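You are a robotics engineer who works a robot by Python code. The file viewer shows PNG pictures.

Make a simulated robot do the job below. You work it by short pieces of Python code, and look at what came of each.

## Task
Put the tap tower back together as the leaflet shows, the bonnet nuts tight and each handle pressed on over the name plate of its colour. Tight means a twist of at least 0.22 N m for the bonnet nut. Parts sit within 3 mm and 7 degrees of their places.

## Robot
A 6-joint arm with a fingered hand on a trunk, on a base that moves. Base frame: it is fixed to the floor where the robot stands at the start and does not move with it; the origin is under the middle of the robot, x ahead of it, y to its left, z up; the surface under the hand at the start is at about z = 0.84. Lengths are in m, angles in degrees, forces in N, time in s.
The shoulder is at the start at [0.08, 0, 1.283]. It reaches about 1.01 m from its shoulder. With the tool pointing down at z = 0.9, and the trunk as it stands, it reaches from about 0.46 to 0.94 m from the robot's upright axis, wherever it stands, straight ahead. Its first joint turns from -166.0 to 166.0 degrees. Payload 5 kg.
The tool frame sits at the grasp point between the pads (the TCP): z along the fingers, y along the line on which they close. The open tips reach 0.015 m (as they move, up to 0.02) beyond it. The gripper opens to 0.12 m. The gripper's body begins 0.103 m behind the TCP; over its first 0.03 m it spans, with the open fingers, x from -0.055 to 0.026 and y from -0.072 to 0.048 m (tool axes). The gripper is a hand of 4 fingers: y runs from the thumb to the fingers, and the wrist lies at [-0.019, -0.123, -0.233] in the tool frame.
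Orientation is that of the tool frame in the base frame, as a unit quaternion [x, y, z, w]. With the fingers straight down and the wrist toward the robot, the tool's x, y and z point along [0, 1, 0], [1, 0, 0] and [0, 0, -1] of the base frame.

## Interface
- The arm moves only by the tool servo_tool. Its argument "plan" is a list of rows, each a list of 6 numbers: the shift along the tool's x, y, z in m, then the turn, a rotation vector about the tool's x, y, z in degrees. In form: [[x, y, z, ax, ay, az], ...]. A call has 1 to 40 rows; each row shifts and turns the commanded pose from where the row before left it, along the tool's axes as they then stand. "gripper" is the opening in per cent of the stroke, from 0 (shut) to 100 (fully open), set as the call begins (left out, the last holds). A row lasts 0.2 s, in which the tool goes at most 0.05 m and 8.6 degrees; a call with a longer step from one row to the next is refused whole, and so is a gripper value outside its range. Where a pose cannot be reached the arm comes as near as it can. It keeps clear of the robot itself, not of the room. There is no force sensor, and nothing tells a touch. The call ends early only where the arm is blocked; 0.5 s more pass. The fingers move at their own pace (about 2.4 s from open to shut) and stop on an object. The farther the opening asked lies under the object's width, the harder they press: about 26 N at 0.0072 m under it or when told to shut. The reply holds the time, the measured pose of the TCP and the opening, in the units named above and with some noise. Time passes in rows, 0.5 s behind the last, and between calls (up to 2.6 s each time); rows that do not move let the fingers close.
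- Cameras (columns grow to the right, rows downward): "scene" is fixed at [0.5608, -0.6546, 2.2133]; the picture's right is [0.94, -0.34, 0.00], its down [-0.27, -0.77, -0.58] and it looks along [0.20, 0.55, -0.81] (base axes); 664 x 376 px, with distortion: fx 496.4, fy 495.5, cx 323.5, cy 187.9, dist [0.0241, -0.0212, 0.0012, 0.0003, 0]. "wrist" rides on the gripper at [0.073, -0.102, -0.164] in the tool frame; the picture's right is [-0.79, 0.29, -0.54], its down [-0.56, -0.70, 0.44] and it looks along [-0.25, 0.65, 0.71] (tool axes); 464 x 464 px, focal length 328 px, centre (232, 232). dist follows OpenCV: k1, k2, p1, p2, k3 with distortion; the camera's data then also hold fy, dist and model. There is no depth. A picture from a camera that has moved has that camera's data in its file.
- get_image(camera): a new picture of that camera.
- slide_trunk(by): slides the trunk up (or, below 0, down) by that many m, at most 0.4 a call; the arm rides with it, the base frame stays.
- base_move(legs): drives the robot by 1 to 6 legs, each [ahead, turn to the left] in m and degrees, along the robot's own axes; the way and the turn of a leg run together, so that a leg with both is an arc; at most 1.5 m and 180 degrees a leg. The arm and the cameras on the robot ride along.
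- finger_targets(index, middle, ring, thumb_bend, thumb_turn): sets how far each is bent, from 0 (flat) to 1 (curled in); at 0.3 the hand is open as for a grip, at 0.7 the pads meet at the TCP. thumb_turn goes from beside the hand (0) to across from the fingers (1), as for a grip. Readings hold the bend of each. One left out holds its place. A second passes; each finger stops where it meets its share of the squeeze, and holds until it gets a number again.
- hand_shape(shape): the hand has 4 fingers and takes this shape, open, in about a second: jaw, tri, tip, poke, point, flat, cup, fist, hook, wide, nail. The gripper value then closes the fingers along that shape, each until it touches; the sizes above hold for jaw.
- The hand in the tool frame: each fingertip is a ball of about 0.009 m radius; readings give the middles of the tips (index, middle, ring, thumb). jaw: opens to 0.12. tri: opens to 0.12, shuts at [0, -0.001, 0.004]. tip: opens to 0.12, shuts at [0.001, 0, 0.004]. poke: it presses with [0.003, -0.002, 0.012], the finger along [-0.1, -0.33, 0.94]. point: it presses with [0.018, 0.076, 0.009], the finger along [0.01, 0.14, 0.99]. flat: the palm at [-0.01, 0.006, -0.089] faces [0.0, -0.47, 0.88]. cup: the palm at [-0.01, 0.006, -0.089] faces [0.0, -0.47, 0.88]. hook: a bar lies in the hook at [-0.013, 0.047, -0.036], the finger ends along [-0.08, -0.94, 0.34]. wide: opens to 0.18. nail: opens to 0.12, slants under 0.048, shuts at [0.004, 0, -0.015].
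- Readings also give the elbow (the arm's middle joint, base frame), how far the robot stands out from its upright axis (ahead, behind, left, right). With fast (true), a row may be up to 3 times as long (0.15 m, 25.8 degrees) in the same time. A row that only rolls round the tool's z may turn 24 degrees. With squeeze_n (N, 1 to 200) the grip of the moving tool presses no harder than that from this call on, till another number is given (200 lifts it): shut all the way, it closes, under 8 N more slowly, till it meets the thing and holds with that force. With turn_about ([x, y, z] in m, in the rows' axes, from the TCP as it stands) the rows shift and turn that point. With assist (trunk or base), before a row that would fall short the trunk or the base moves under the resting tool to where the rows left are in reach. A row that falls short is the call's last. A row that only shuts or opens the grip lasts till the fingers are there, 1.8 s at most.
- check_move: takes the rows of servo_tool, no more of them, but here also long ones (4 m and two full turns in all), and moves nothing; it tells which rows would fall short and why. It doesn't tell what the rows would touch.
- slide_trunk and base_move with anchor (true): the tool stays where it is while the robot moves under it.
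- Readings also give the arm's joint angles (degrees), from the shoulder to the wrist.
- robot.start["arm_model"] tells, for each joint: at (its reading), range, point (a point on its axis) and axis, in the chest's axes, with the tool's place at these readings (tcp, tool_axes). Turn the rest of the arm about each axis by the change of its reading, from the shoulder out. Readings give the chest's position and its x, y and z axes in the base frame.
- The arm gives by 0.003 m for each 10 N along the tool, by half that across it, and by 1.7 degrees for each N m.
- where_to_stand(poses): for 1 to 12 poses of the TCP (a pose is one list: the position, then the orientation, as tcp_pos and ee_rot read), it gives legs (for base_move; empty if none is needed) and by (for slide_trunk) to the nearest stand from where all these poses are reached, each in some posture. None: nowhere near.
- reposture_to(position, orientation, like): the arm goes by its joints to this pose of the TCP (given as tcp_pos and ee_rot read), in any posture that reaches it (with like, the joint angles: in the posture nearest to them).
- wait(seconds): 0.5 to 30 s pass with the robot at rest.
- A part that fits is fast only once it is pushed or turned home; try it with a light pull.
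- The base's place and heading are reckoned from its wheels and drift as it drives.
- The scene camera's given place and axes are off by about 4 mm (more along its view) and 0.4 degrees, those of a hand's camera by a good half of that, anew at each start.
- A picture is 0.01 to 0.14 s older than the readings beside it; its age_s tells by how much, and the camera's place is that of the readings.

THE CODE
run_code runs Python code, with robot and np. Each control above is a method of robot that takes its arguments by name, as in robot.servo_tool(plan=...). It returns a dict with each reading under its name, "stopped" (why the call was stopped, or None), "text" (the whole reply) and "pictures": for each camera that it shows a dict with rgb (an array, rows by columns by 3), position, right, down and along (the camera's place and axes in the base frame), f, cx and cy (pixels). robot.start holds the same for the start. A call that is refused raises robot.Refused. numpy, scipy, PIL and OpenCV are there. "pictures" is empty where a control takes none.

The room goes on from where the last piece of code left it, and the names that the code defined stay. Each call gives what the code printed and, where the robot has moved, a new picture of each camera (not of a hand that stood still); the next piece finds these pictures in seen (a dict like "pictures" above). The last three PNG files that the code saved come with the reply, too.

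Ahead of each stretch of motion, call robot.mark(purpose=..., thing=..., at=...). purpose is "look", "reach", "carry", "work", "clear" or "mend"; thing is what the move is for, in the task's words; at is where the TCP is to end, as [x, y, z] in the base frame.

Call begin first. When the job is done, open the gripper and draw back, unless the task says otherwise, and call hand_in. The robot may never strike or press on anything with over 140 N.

Request:
begin()

```text
The code runs in /workdir/runs/start0.
t: 0.0
tcp_pos: [0.5942, -0.0513, 0.9764]
ee_rot: [0.707, 0.707, 0.0, 0.001]
grip_width: 0.1198
shape: jaw
bend: [0.3, 0.3, 0.3, 0.3, 0.97]
fingertips: [[0.0077, 0.0678, 0.004], [-0.0147, 0.0687, 0.0049], [-0.0364, 0.0697, 0.0001], [0.0005, -0.0696, 0.0015]]
joint angles: [10.2, 24.3, 0.0, 127.7, 6.8, -115.2, -5.3]
elbow: [0.2779, -0.0352, 0.9296]
trunk travel left (down, up): [-0.562, 0.278]
robot x, y, heading: [-0.003, -0.0024, -0.1]
stands out: [0.685, 0.296, 0.338, 0.338]
chest position: [0.0004, 0.0003, 1.2826]
chest axes: [[1.0, 0.0, -0.0001], [0.0, 1.0, 0.0], [0.0001, 0.0, 1.0]]
at 0 s; pictures: scene, wrist
```

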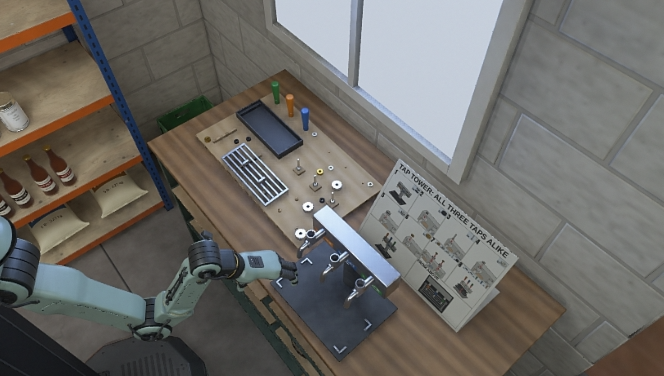

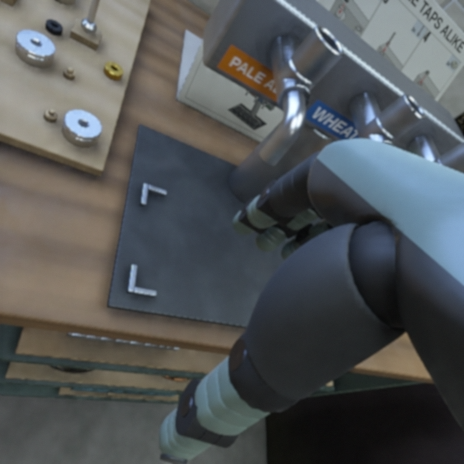

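```python
import cv2, numpy as np
from PIL import Image
print(robot.start.keys())
for k,v in robot.start.items():
    if k not in('pictures','text'): print(k,v)
P=robot.start['pictures']
for c in P:
    print(c,{k:(v if k!='rgb' else v.shape) for k,v in P[c].items()})
def save(img,name,box=None,s=4,interp=cv2.INTER_CUBIC):
    if box is not None:
        x0,y0,x1,y1=box; img=img[y0:y1,x0:x1]
    im=cv2.resize(np.ascontiguousarray(img),None,fx=s,fy=s,interpolation=interp)
    Image.fromarray(np.clip(im,0,255).astype(np.uint8)).save(name)
sc=P['scene']['rgb']
save(sc,'leaf.png',(350,150,530,340),6)
save(sc,'board.png',(185,70,395,260),6)
save(P['wrist']['rgb'],'wr.png',None,2.5)
```

```text
dict_keys(['stopped', 'text', 't', 'tcp_pos', 'ee_rot', 'grip_width', 'shape', 'bend', 'fingertips', 'joint angles', 'elbow', 'trunk travel left (down, up)', 'robot x, y, heading', 'stands out', 'chest position', 'chest axes', 'pictures', 'arm_model'])
stopped None
t 0.0
tcp_pos [0.5942, -0.0513, 0.9764]
ee_rot [0.707, 0.707, 0.0, 0.001]
grip_width 0.1198
shape jaw
bend [0.3, 0.3, 0.3, 0.3, 0.97]
fingertips [[0.0077, 0.0678, 0.004], [-0.0147, 0.0687, 0.0049], [-0.0364, 0.0697, 0.0001], [0.0005, -0.0696, 0.0015]]
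joint angles [10.2, 24.3, 0.0, 127.7, 6.8, -115.2, -5.3]
elbow [0.2779, -0.0352, 0.9296]
trunk travel left (down, up) [-0.562, 0.278]
robot x, y, heading [-0.003, -0.0024, -0.1]
stands out [0.685, 0.296, 0.338, 0.338]
chest position [0.0004, 0.0003, 1.2826]
chest axes [[1.0, 0.0, -0.0001], [0.0, 1.0, 0.0], [0.0001, 0.0, 1.0]]
arm_model {'at': [10.24, 24.27, 0.0, 127.72, 6.8, -115.17, -5.29], 'range': [[-164.0, 164.0], [-66.0, 124.0], [0.0, 0.0], [2.0, 147.0], [-164.0, 164.0], [-115.0, 115.0], [-172.0, 172.0]], 'point': [[0.0799, 0.0, 0.1051], [0.0799, 0.0, 0.0001], [0.1293, -0.0089, -0.1113], [0.2794, -0.036, -0.3551], [0.3632, -0.0511, -0.2773], [0.47, -0.0704, -0.0732], [0.5123, -0.0704, -0.129]], 'axis': [[0.0001, 0.0, -1.0], [-0.1777, -0.9841, 0.0], [0.0, 0.0, 0.0], [-0.1777, -0.9841, 0.0], [0.4621, -0.0834, 0.8829], [-0.0736, -0.9957, -0.0556], [0.6034, -0.0001, -0.7975]], 'slides': [False, False, False, False, False, False, False], 'tcp': [0.5934, -0.051, -0.306], 'tool_axes': [[0.0001, 1.0, -0.0001], [1.0, -0.0001, 0.0019], [0.0019, -0.0001, -1.0]]}
scene {'position': array([ 0.5608, -0.6546,  2.2133]), 'right': array([ 0.942 , -0.3355,  0.    ]), 'down': array([-0.2726, -0.7656, -0.5827]), 'along': array([ 0.1955,  0.549 , -0.8127]), 'f': 496.4, 'cx': 323.5, 'cy': 187.9, 'fy': 495.5, 'dist': array([ 0.0241, -0.0212,  0.0012,  0.0003,  0.    ]), 'model': 'radial', 'age_s': 0.109, 'rgb': (376, 664, 3)}
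wrist {'position': array([0.4913, 0.0216, 1.1405]), 'right': array([ 0.2879, -0.7887,  0.5432]), 'down': array([-0.699 , -0.5607, -0.4439]), 'along': array([ 0.6546, -0.2519, -0.7128]), 'f': 328.3, 'cx': 232.0, 'cy': 232.0, 'age_s': 0.096, 'rgb': (464, 464, 3)}
at 0 s; pictures: leaf.png, board.png, wr.png
```

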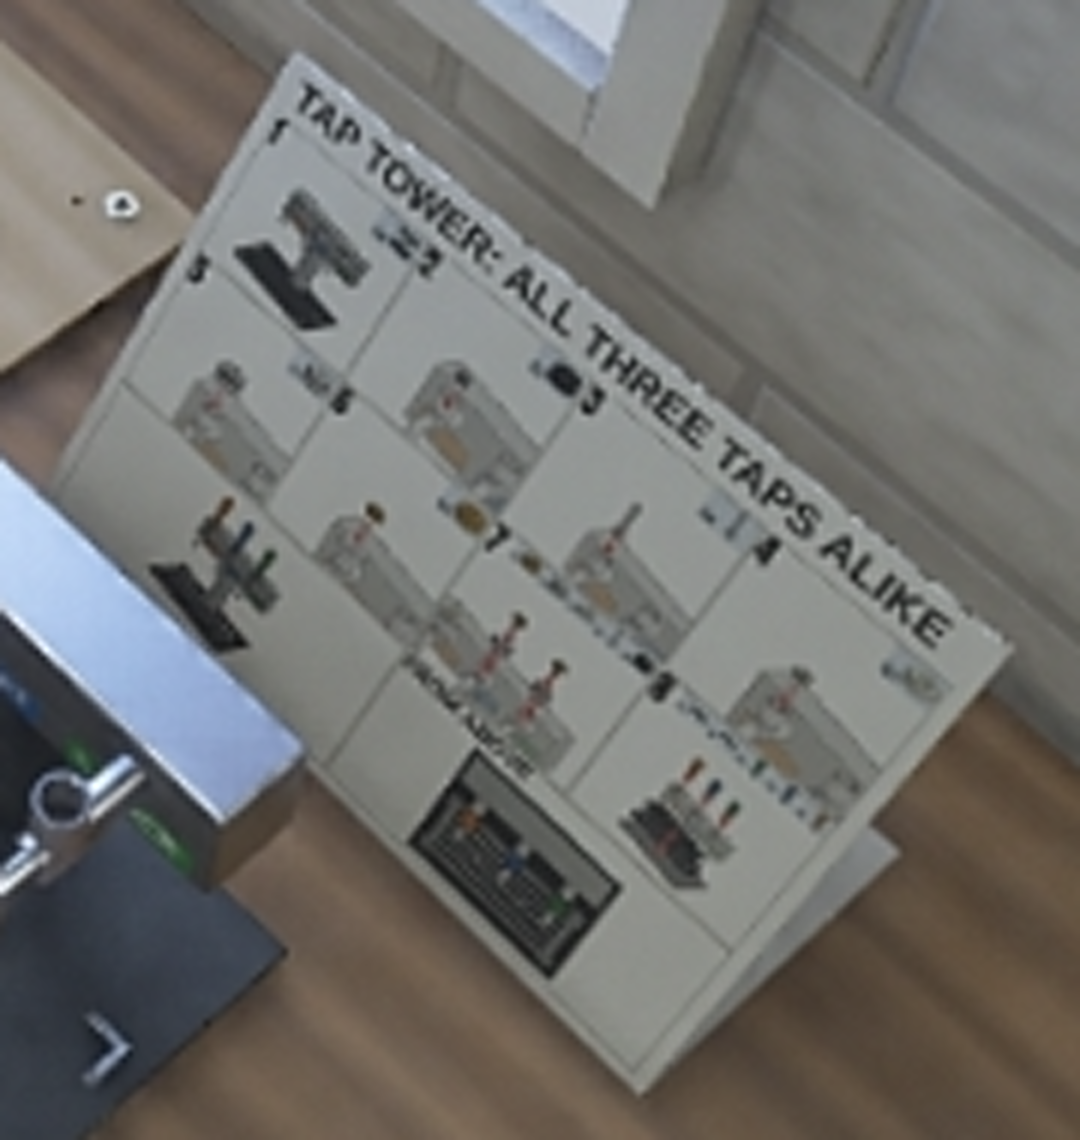

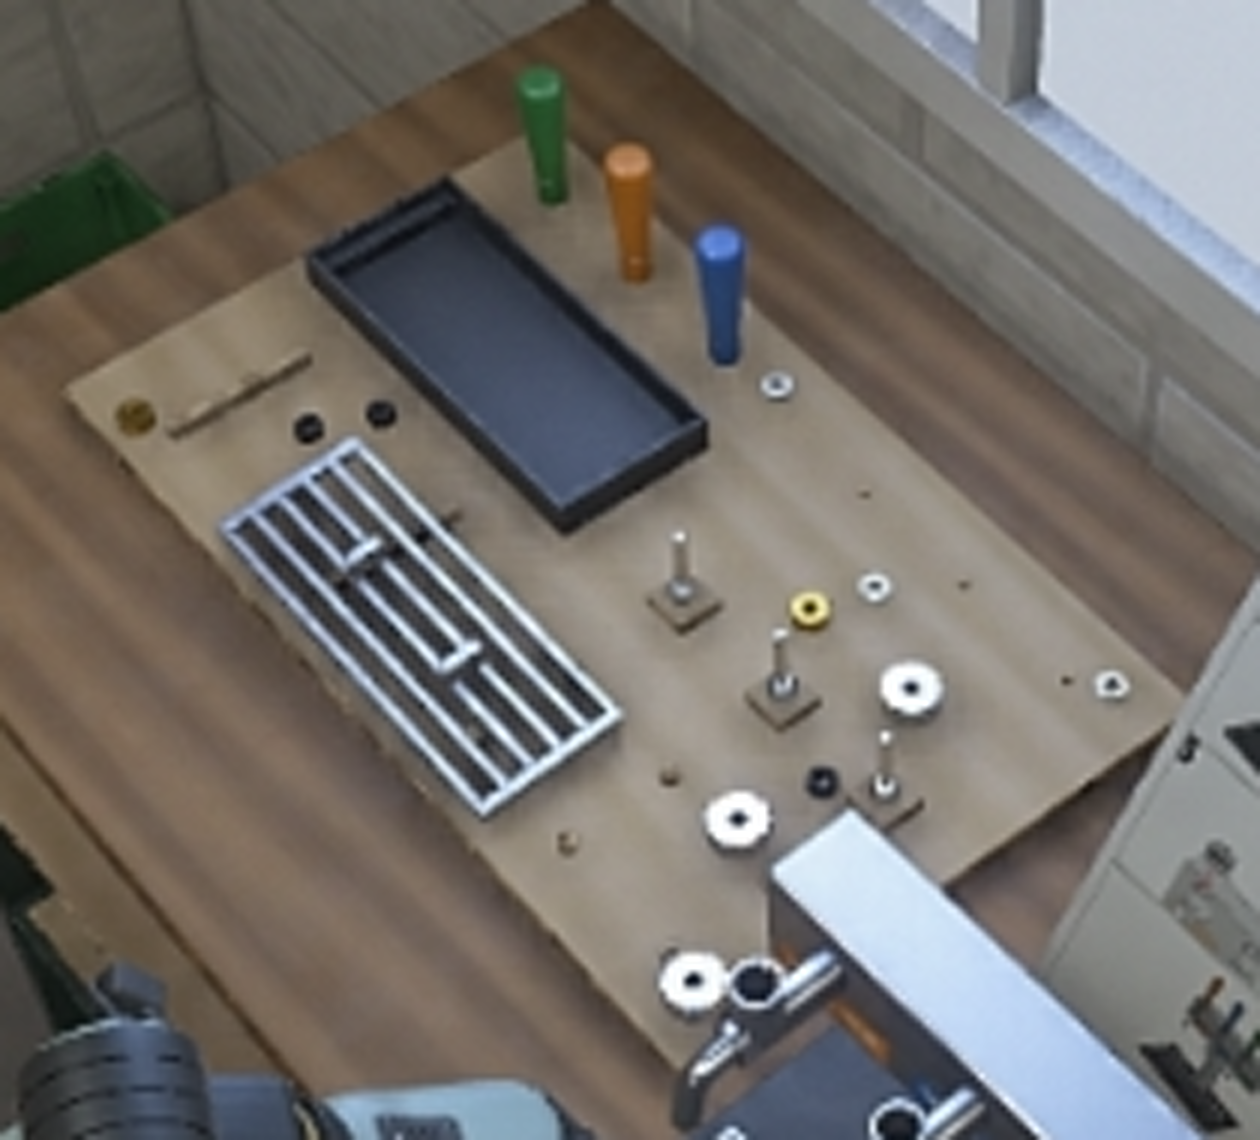

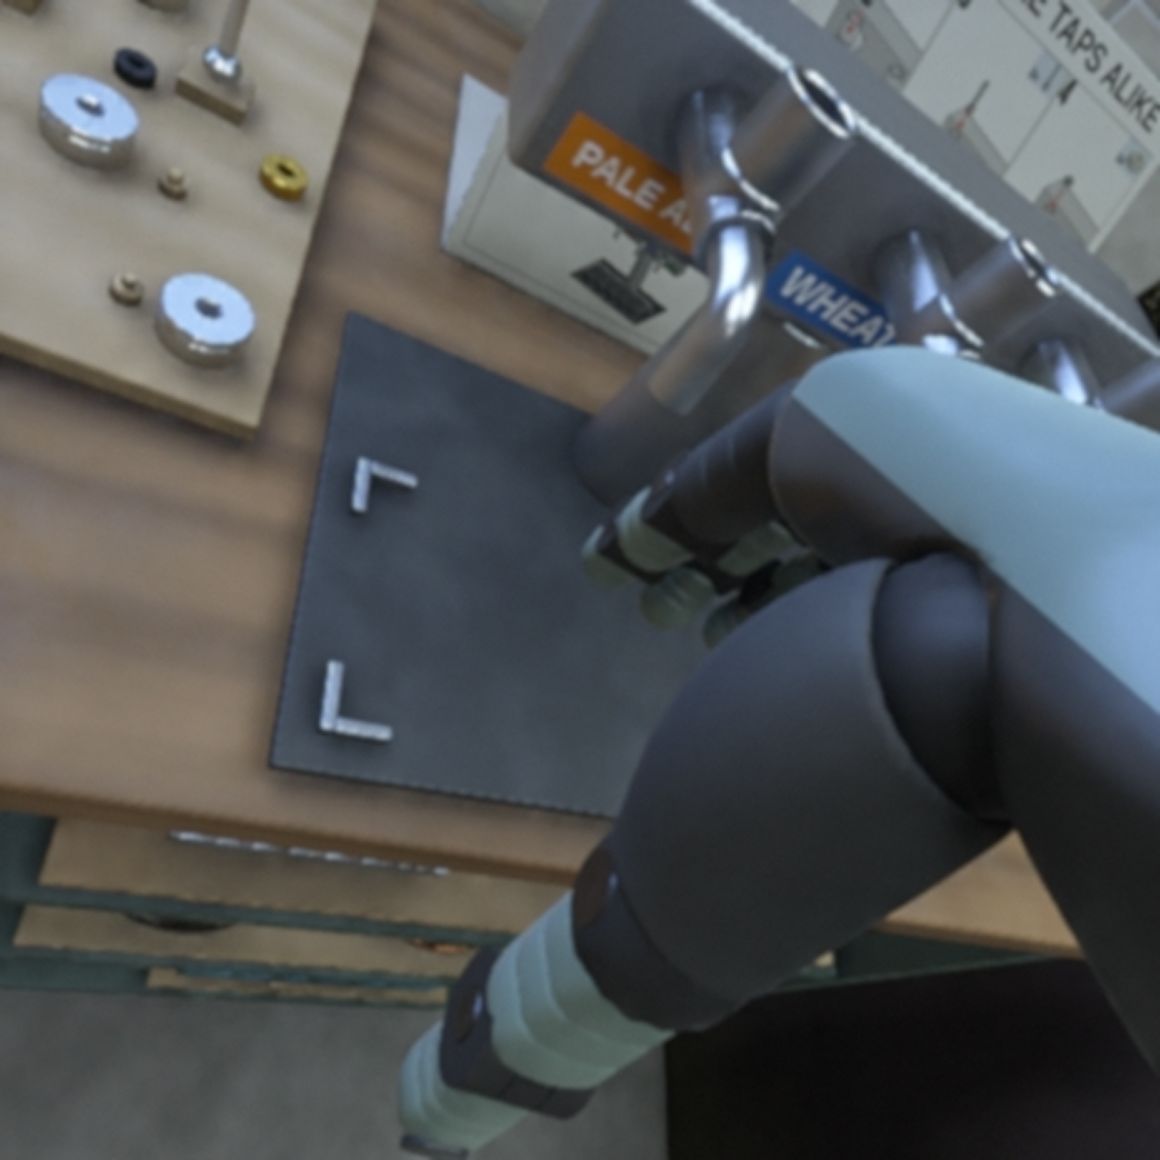

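```python
from scipy.spatial.transform import Rotation as Rot
def grab(cam,n=8):
    ims=[];p=None
    for i in range(n):
        r=robot.get_image(camera=cam); p=r['pictures'][cam]; ims.append(p['rgb'].astype(np.float32))
    q=dict(p); q['rgb']=np.mean(ims,0); q['sd']=float(np.std(ims,0).mean()); q['r']={k:v for k,v in r.items() if k!='pictures'}
    return q
S0=grab('scene',12); W0=grab('wrist',12)
print(S0['sd'],W0['sd']); print(S0['r']); print({k:v for k,v in W0.items() if k not in('rgb','r')})
def Kd(p):
    K=np.array([[p['f'],0,p['cx']],[0,p.get('fy',p['f']),p['cy']],[0,0,1.]]); d=np.array(p.get('dist',np.zeros(5)),float); return K,d
def Rc(p):
    M=np.array([p['right'],p['down'],p['along']],float); U,_,Vt=np.linalg.svd(M); return U@Vt
def proj(p,X):
    X=np.atleast_2d(np.array(X,float)); K,d=Kd(p)
    Xc=(X-p['position'])@Rc(p).T
    uv,_=cv2.projectPoints(Xc.reshape(-1,1,3),np.zeros(3),np.zeros(3),K,d); return uv.reshape(-1,2)
def ray(p,uv):
    K,d=Kd(p); n=cv2.undistortPoints(np.array(uv,float).reshape(-1,1,2),K,d).reshape(-1,2)
    v=np.c_[n,np.ones(len(n))]@Rc(p); return v/np.linalg.norm(v,axis=1,keepdims=True)
def onz(p,uv,z):
    v=ray(p,uv); t=(z-p['position'][2])/v[:,2]; return p['position']+v*t[:,None]
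def tri(obs):
    A=np.zeros((3,3));b=np.zeros(3)
    for p,uv in obs:
        v=ray(p,uv)[0]; M=np.eye(3)-np.outer(v,v); A+=M;b+=M@p['position']
    X=np.linalg.solve(A,b); return X,[np.round(proj(p,X)[0]-np.array(uv),1) for p,uv in obs]
src=np.float32([[350+297/6,150+50/6],[350+1015/6,150+648/6],[350+640/6,150+1095/6],[350+15/6,150+545/6]])-0.42
dst=np.float32([[0,0],[1500,0],[1500,1100],[0,1100]])
H=cv2.getPerspectiveTransform(src,dst)
im=cv2.warpPerspective(S0['rgb'],H,(1500,1100),flags=cv2.INTER_LANCZOS4)
im=(im-40)*1.8
Image.fromarray(np.clip(im,0,255).astype(np.uint8)).save('leaf.png')
save(S0['rgb'],'tower.png',(260,195,420,370),7)
```

```text
0.7167457938194275 5.753673553466797
{'stopped': None, 'text': 'taken', 'taken': ''}
{'position': array([0.4913, 0.0216, 1.1405]), 'right': array([ 0.2879, -0.7887,  0.5432]), 'down': array([-0.699 , -0.5607, -0.4439]), 'along': array([ 0.6546, -0.2519, -0.7128]), 'f': 328.3, 'cx': 232.0, 'cy': 232.0, 'age_s': 0.096, 'sd': 5.753673553466797}
at 0 s; pictures: leaf.png, tower.png
```

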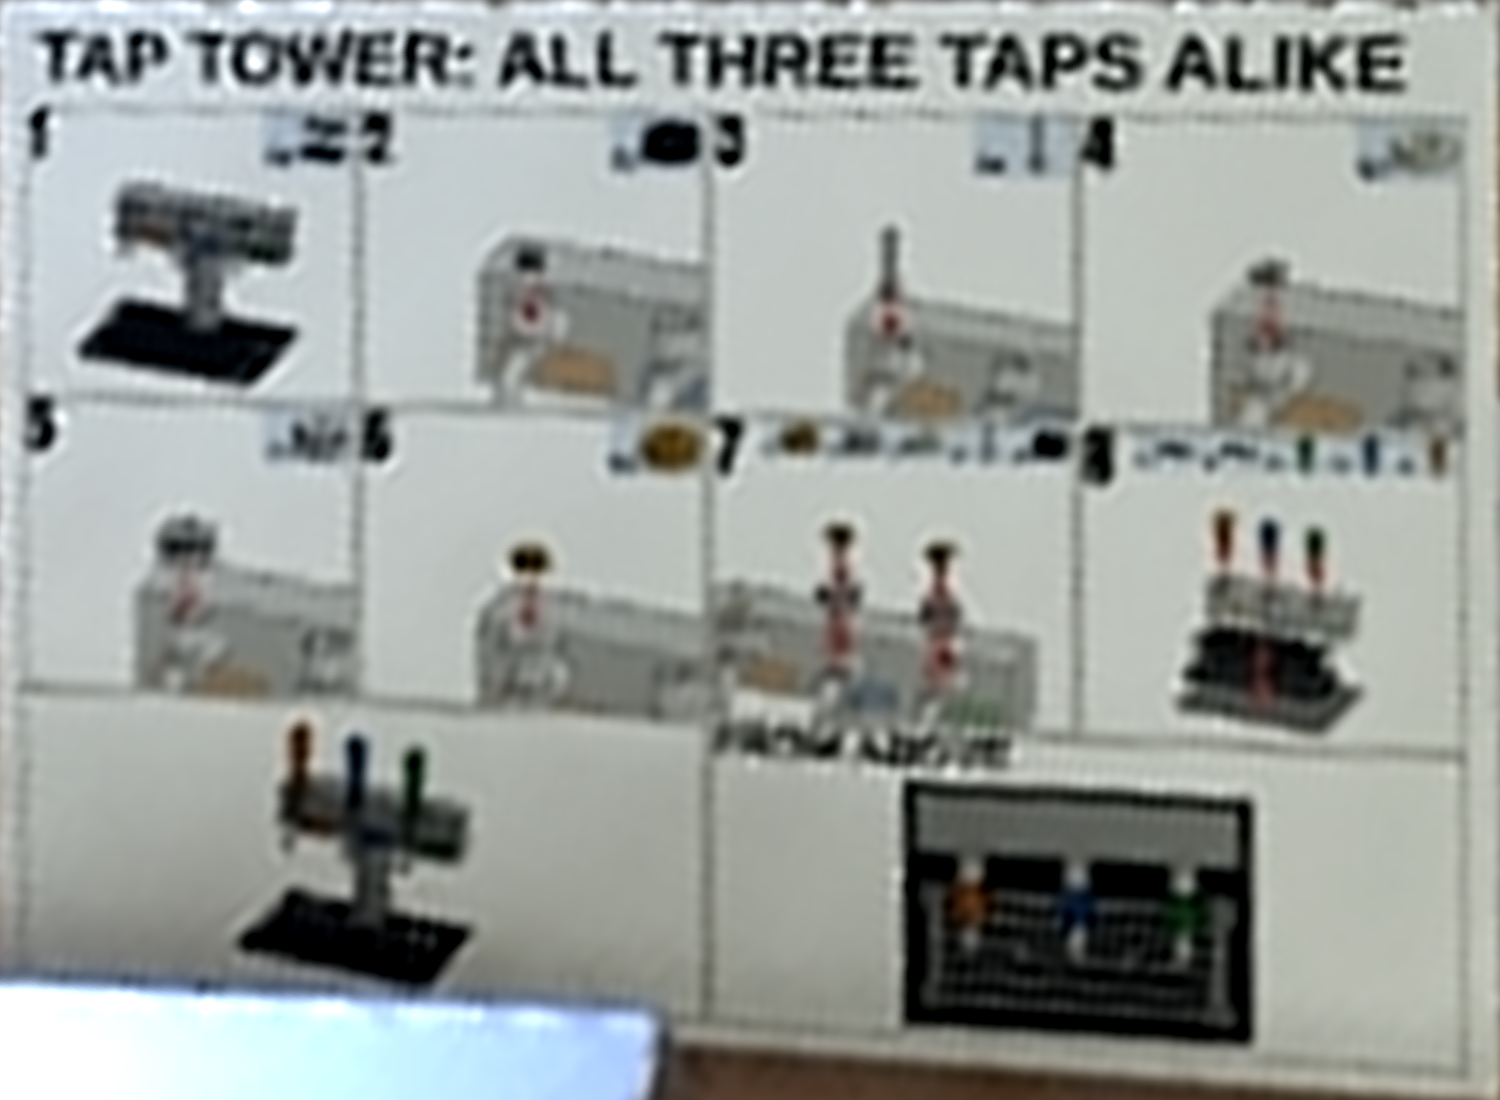

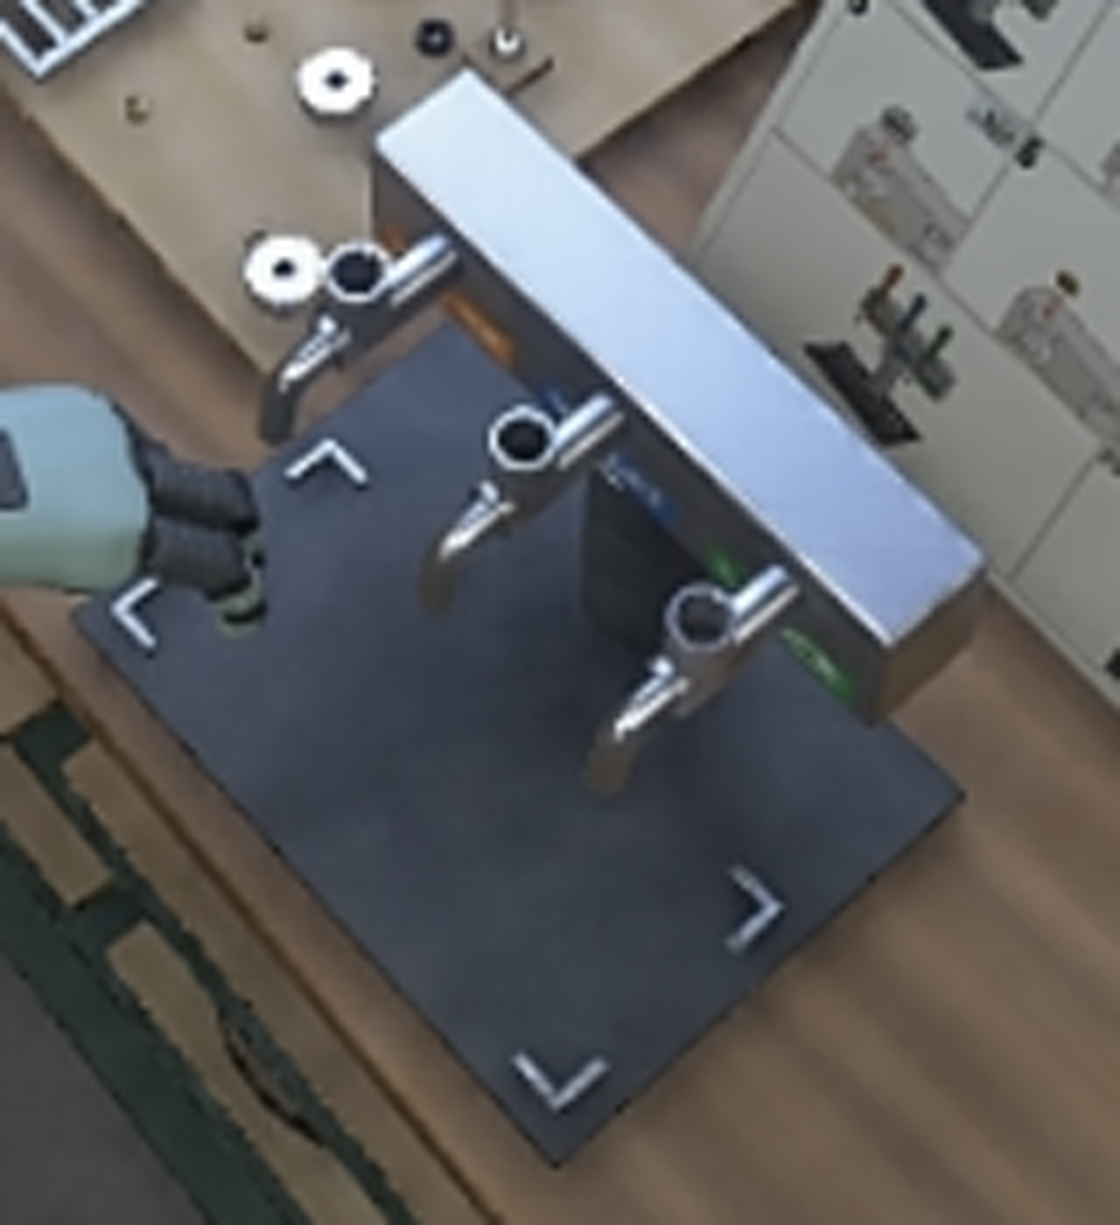

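```python
save(W0['rgb'],'a.png',(0,0,170,190),7)
save(W0['rgb'],'b.png',(200,0,464,190),5)
save(S0['rgb'],'c.png',(275,120,390,250),10)
```

```text
at 0 s; pictures: a.png, b.png, c.png
```

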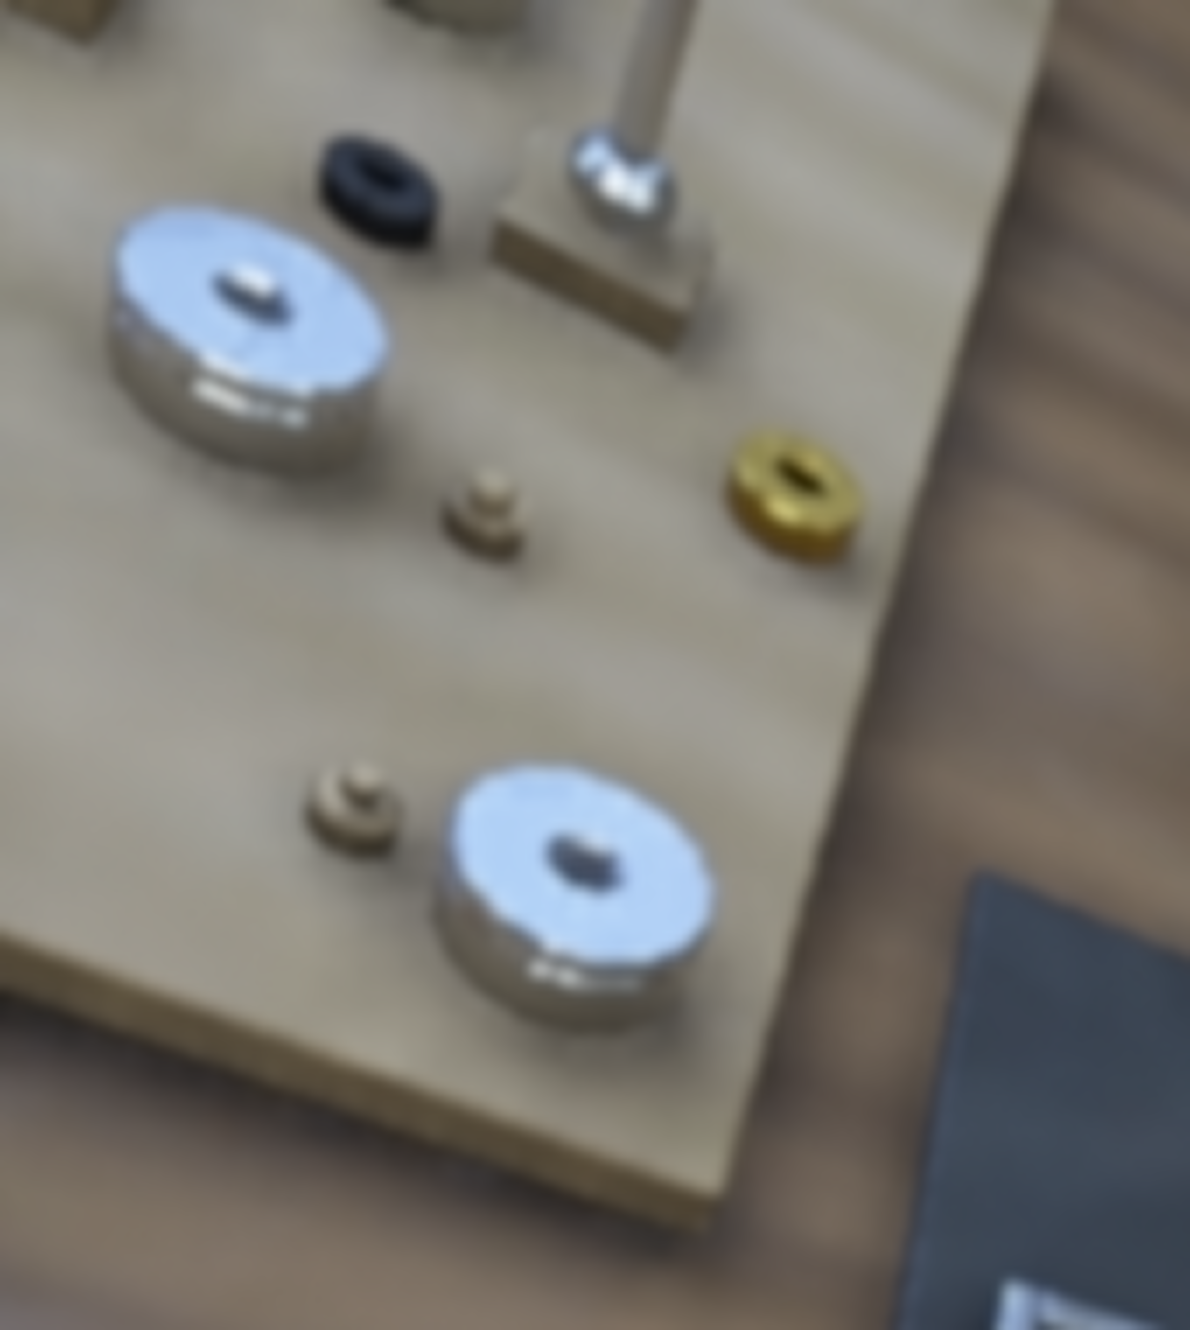

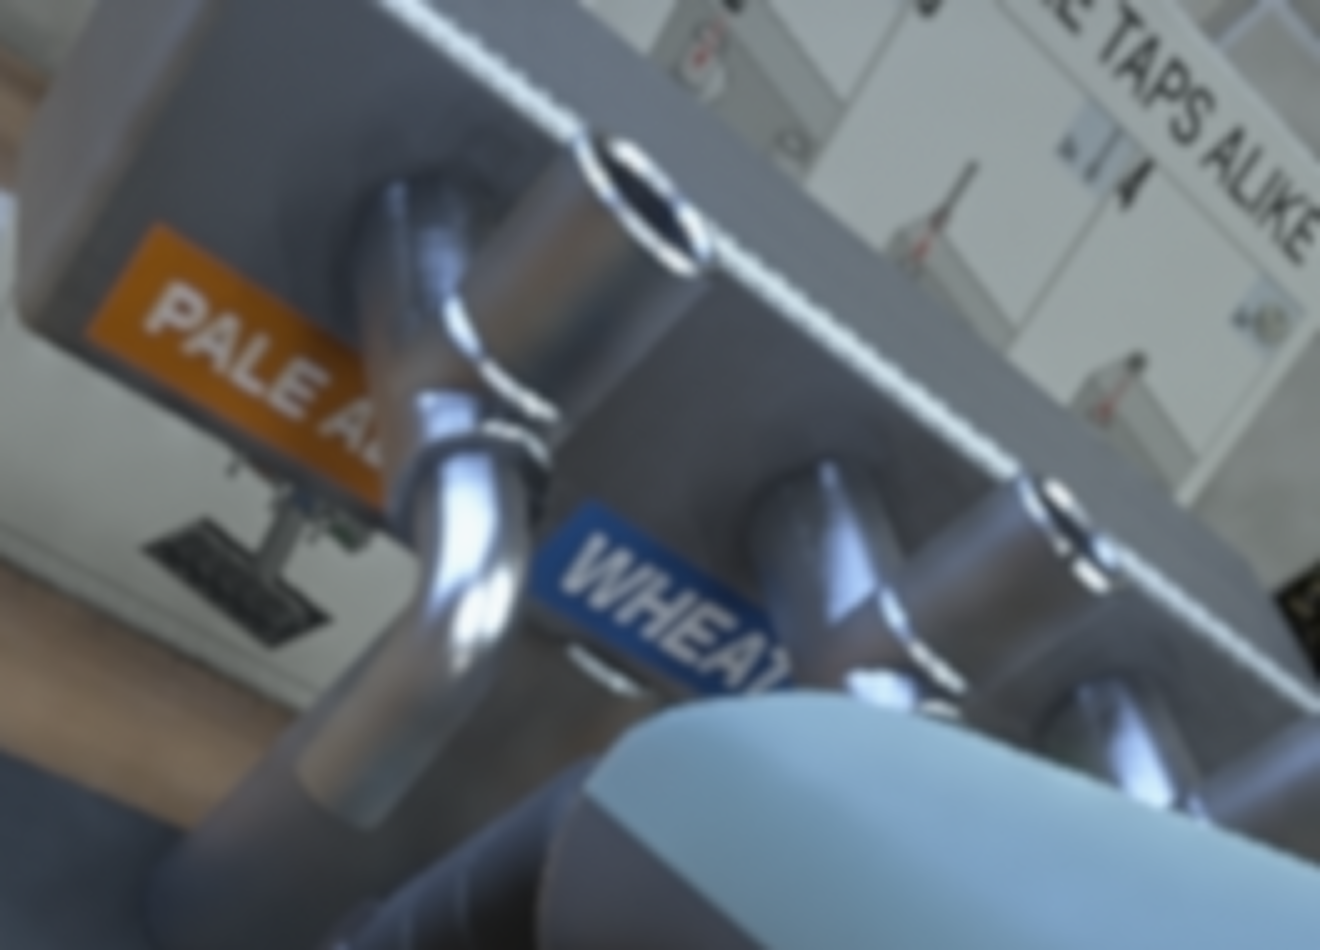

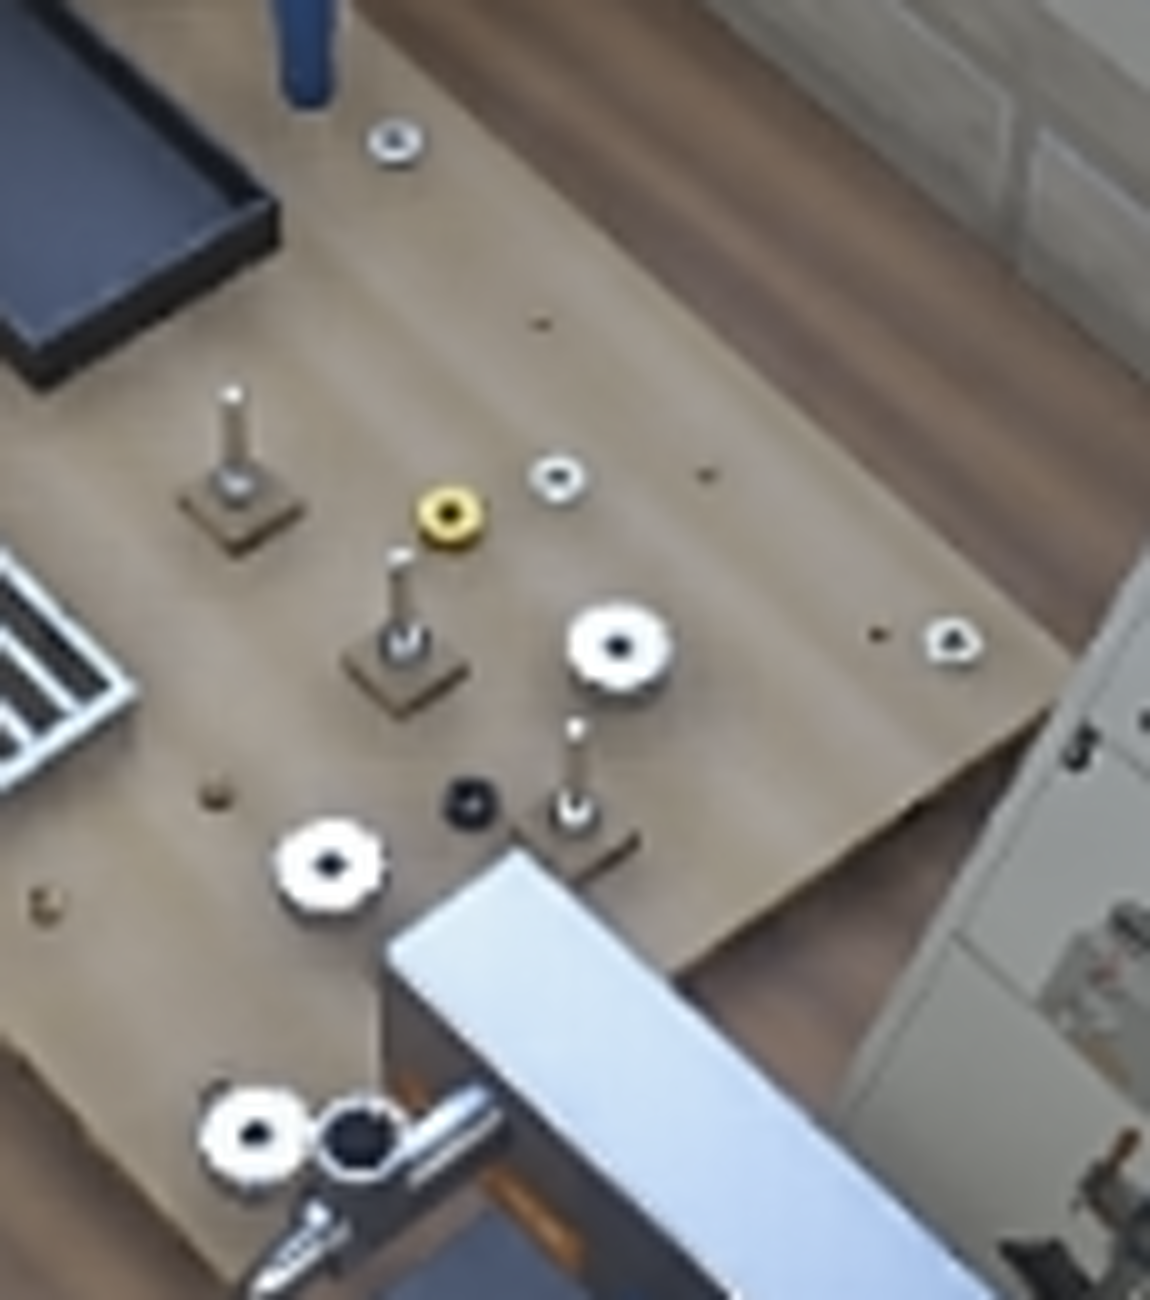

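```python
np.set_printoptions(precision=4,suppress=True,linewidth=160)
def cp(X,Y,box,s): return (box[0]+(X+.5)/s-.5, box[1]+(Y+.5)/s-.5)
pairs={'nutA':((300.05,232.95),(83.1,122.7)),'nutB':((307.55,205.95),(35.6,41.4)),'seal':((321.55,199.85),(53.9,25.3)),'ball':((332.05,200.75),(88.6,25.3)),
'tap1':((310.55,233.35),(328,41.2)),'tap2':((334,257.1),(412.8,105.6)),
'Lfl':(cp(115,610,(260,195),7),cp(326,727,(0,0),2.5)),'Lbl':(cp(328,445,(260,195),7),cp(362,462,(0,0),2.5)),
'platefl':(cp(72,620,(260,195),7),cp(272,765,(0,0),2.5)),'platebl':(cp(452,320,(260,195),7),cp(350,313,(0,0),2.5))}
for k,(a,b) in pairs.items(): print(k,*tri([(S0,a),(W0,b)]))
def topdown(p,z,xr,yr,res=0.0005,name=None,grid=0.05,gain=1.0):
    xs=np.arange(xr[1],xr[0],-res); ys=np.arange(yr[1],yr[0],-res)
    XX,YY=np.meshgrid(xs,ys,indexing='ij')
    Pw=np.c_[XX.ravel(),YY.ravel(),np.full(XX.size,z)]
    Xc=(Pw-p['position'])@Rc(p).T; K,d=Kd(p)
    xn=Xc[:,0]/Xc[:,2]; yn=Xc[:,1]/Xc[:,2]; r2=xn*xn+yn*yn
    k=1+d[0]*r2+d[1]*r2*r2
    xd=xn*k+2*d[2]*xn*yn+d[3]*(r2+2*xn*xn); yd=yn*k+d[2]*(r2+2*yn*yn)+2*d[3]*xn*yn
    u=(K[0,0]*xd+K[0,2]); v=(K[1,1]*yd+K[1,2]); u[Xc[:,2]<=0]=-9
    im=cv2.remap(p['rgb'].astype(np.float32),u.reshape(XX.shape).astype(np.float32),v.reshape(XX.shape).astype(np.float32),cv2.INTER_CUBIC)
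    im=np.clip(im*gain,0,255).astype(np.uint8).copy()
    if grid:
        ov=im.copy()
        for x in np.arange(np.ceil(xr[0]/grid)*grid,xr[1],grid):
            r=int(round((xr[1]-x)/res)); cv2.line(ov,(0,r),(im.shape[1],r),(255,255,0),1); cv2.putText(im,'%.3f'%x,(2,r-2),0,0.45,(255,0,0),1); cv2.putText(ov,'%.3f'%x,(2,r-2),0,0.45,(255,0,0),1)
        for y in np.arange(np.ceil(yr[0]/grid)*grid,yr[1],grid):
            c=int(round((yr[1]-y)/res)); cv2.line(ov,(c,0),(c,im.shape[0]),(255,255,0),1); cv2.putText(im,'%.3f'%y,(c+2,12),0,0.45,(255,0,0),1); cv2.putText(ov,'%.3f'%y,(c+2,12),0,0.45,(255,0,0),1)
        im=cv2.addWeighted(im,0.65,ov,0.35,0)
    if name: Image.fromarray(im).save(name)
    return im
topdown(S0,0.852,(0.45,1.15),(-0.4,0.9),0.0008,'a.png',0.1);
```

```text
nutA [0.7595 0.1247 0.8525] [array([-0. , -0.2]), array([0.3, 0.6])]
nutB [0.8139 0.2162 0.8553] [array([-0.4, -1.1]), array([2.8, 3.7])]
seal [0.8672 0.2296 0.8469] [array([-0.5, -1.2]), array([2.7, 3.8])]
ball [0.896  0.2052 0.8589] [array([-0.3, -0.9]), array([1.5, 2.5])]
tap1 [ 0.7527 -0.0136  1.0733] [array([0. , 0.2]), array([-0.2, -1. ])]
tap2 [ 0.7851 -0.1037  1.076 ] [array([-0.1,  1. ]), array([-0.3, -3.2])]
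Lfl [ 0.636  -0.0088  0.8382] [array([-1.3,  1.8]), array([ 0.1, -6.8])]
Lbl [0.7511 0.0379 0.8387] [array([-0.1,  0.5]), array([-0.4, -1.4])]
platefl [ 0.6179 -0.0005  0.8252] [array([-1.3,  1.7]), array([ 0.5, -6.8])]
platebl [0.8258 0.0836 0.838 ] [array([-0. , -0.7]), array([0.7, 1.8])]
at 0 s; pictures: a.png
```

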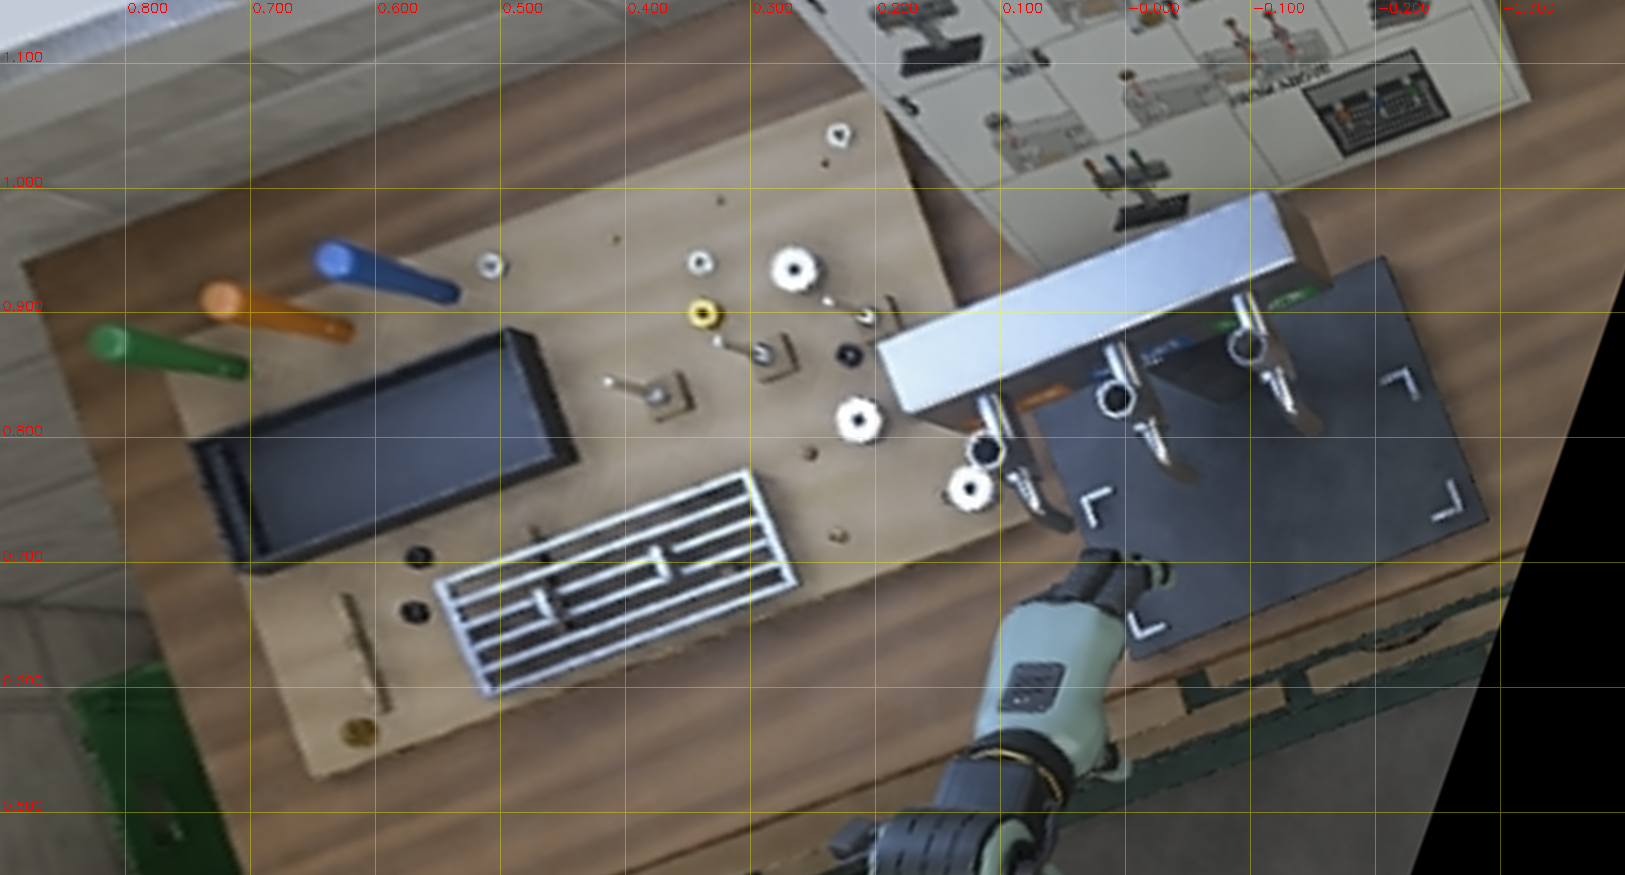

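```python
AM=robot.start['arm_model']
q0=np.array(AM['at']); JP=np.array(AM['point']); JA=np.array(AM['axis']); JR=np.array(AM['range'])
T0p=np.array(AM['tcp']); T0R=np.array(AM['tool_axes']).T
def fk(q,full=False):
    R=np.eye(3); t=np.zeros(3); pts=[]; axs=[]
    for i in range(7):
        pts.append(R@JP[i]+t); axs.append(R@JA[i])
        if i==2: continue
        a=JA[i]/np.linalg.norm(JA[i]); Ri=Rot.from_rotvec(a*np.radians(q[i]-q0[i])).as_matrix()
        t=t+R@(JP[i]-Ri@JP[i]); R=R@Ri
    p=R@T0p+t; Rt=R@T0R
    return (p,Rt,np.array(pts),np.array(axs)) if full else (p,Rt)
def ik(p,R,q=None,it=60):
    q=np.array(q0 if q is None else q,float); idx=[0,1,3,4,5,6]
    for k in range(it):
        pc,Rcur,pts,axs=fk(q,True)
        e=np.r_[p-pc,0.3*Rot.from_matrix(R@Rcur.T).as_rotvec()]
        if np.linalg.norm(e)<1e-5: return q,True
        J=np.array([np.r_[np.cross(axs[i],pc-pts[i]),0.3*axs[i]] for i in idx]).T
        dq=J.T@np.linalg.solve(J@J.T+1e-5*np.eye(6),e); m=np.abs(dq).max()
        if m>0.3: dq*=0.3/m
        q[idx]+=np.degrees(dq); q[3]=max(q[3],1)
    return q,False
def Rdown(yaw):
    return Rot.from_euler('z',yaw,degrees=True).as_matrix()@np.array([[0,1,0],[1,0,0],[0,0,-1.]])
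def reach(p,R,base,zc,q=None):
    Rb=Rot.from_euler('z',base[2],degrees=True).as_matrix()
    pc=Rb.T@(np.array(p)-np.array([base[0],base[1],zc]))
    if q is None:
        q=np.array([-np.degrees(np.arctan2(pc[1],pc[0]-0.08)),40,0,90,0,-90,0.])
    q,ok=ik(pc,Rb.T@R,q)
    idx=[0,1,3,4,5,6]
    m=min((q-JR[:,0])[idx].min(),(JR[:,1]-q)[idx].min()) if ok else -99
    return m,q
ang=np.radians(20); U=np.array([np.cos(ang),np.sin(ang)]); V=np.array([-np.sin(ang),np.cos(ang)])
tg={'tap1':(0.753,-0.014,1.08),'tap1hi':(0.753,-0.014,1.17),'tap1hh':(0.753,-0.014,1.25),'tap3':(0.82,-0.195,1.08),'tap3hh':(0.82,-0.195,1.25),'wfar':(1.043,0.23,0.855),'w2':(0.938,0.508,0.855),'nutC':(0.935,0.265,0.86),'nutA':(0.76,0.125,0.86),'brassF':(0.565,0.612,0.855),'green':(0.853,0.71,0.93)}
for (u,v,h) in [(0.18,0.0,25),(0.18,0.08,35),(0.15,0.05,30)]:
    b=np.r_[u*U+v*V,h]; print('stand',u,v,b)
    for k,p in tg.items():
        sh=b[:2]+0.08*np.array([np.cos(np.radians(h)),np.sin(np.radians(h))])
        yaw=np.degrees(np.arctan2(p[1]-sh[1],p[0]-sh[0]))
        print('  %7s yaw %4.0f'%(k,yaw),[int(reach(p,Rdown(yaw),b,zc)[0]) for zc in (1.28,1.33,1.38,1.43,1.48,1.53,1.56)])
# table edge
for uv in [(180,186),(232,262),(323,376)]: print(onz(S0,uv,0.83), onz(S0,uv,0.83)[0,:2]@U)
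save(S0['rgb'],'a.png',(0,170,340,376),4)
```

```text
stand 0.18 0.0 [ 0.1691  0.0616 25.    ]
     tap1 yaw  -12 [-15, -8, 0, 7, 15, 24, 29]
   tap1hi yaw  -12 [-25, -20, -13, -6, 0, 9, 14]
   tap1hh yaw  -12 [-31, -28, -23, -17, -11, -3, 0]
     tap3 yaw  -27 [0, 6, 12, 18, 25, 32, 36]
   tap3hh yaw  -27 [-11, -9, -5, -1, 3, 9, 13]
     wfar yaw   10 [45, 36, 17, -99, -99, -99, -99]
       w2 yaw   31 [46, 38, 22, -99, -99, -99, -99]
     nutC yaw   14 [35, 42, 49, 57, 49, 33, -99]
     nutA yaw    3 [19, 27, 35, 42, 49, 58, 64]
   brassF yaw   58 [25, 33, 40, 48, 57, 65, 61]
    green yaw   45 [-99, -99, -99, -99, -99, -99, -99]
stand 0.18 0.08 [ 0.1418  0.1367 35.    ]
     tap1 yaw  -20 [-7, -1, 4, 12, 19, 27, 32]
   tap1hi yaw  -20 [-17, -12, -6, 0, 6, 13, 18]
   tap1hh yaw  -20 [-22, -19, -15, -10, -4, 2, 6]
     tap3 yaw  -32 [11, 15, 21, 26, 33, 39, 44]
   tap3hh yaw  -32 [0, 2, 5, 9, 13, 18, 22]
     wfar yaw    3 [29, -99, -99, -99, -99, -99, -99]
       w2 yaw   24 [48, 43, 31, -99, -99, -99, -99]
     nutC yaw    6 [37, 44, 51, 53, 41, 15, -99]
     nutA yaw   -6 [21, 29, 37, 45, 53, 62, 67]
   brassF yaw   50 [22, 30, 38, 46, 54, 63, 68]
    green yaw   39 [42, 36, 26, -99, -99, -99, -99]
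stand 0.15 0.05 [ 0.1239  0.0983 30.    ]
     tap1 yaw  -15 [-7, -1, 4, 12, 19, 27, 32]
   tap1hi yaw  -15 [-16, -12, -6, 0, 6, 13, 18]
   tap1hh yaw  -15 [-22, -19, -15, -10, -4, 2, 6]
     tap3 yaw  -28 [9, 14, 19, 25, 31, 38, 43]
   tap3hh yaw  -28 [-1, 0, 4, 7, 12, 17, 20]
     wfar yaw    6 [-99, -99, -99, -99, -99, -99, -99]
       w2 yaw   26 [34, 17, -99, -99, -99, -99, -99]
     nutC yaw   10 [40, 47, 54, 45, 30, -99, -99]
     nutA yaw   -1 [21, 29, 37, 45, 54, 62, 67]
   brassF yaw   52 [25, 32, 40, 48, 56, 65, 62]
    green yaw   41 [-99, -99, -99, -99, -99, -99, -99]
[[0.4322 0.4528 0.83  ]] 0.561035273615634
[[0.5322 0.1087 0.83  ]] 0.5373080332074014
[[ 0.6833 -0.3065  0.83  ]] 0.537261821473222
at 0 s; pictures: a.png
```

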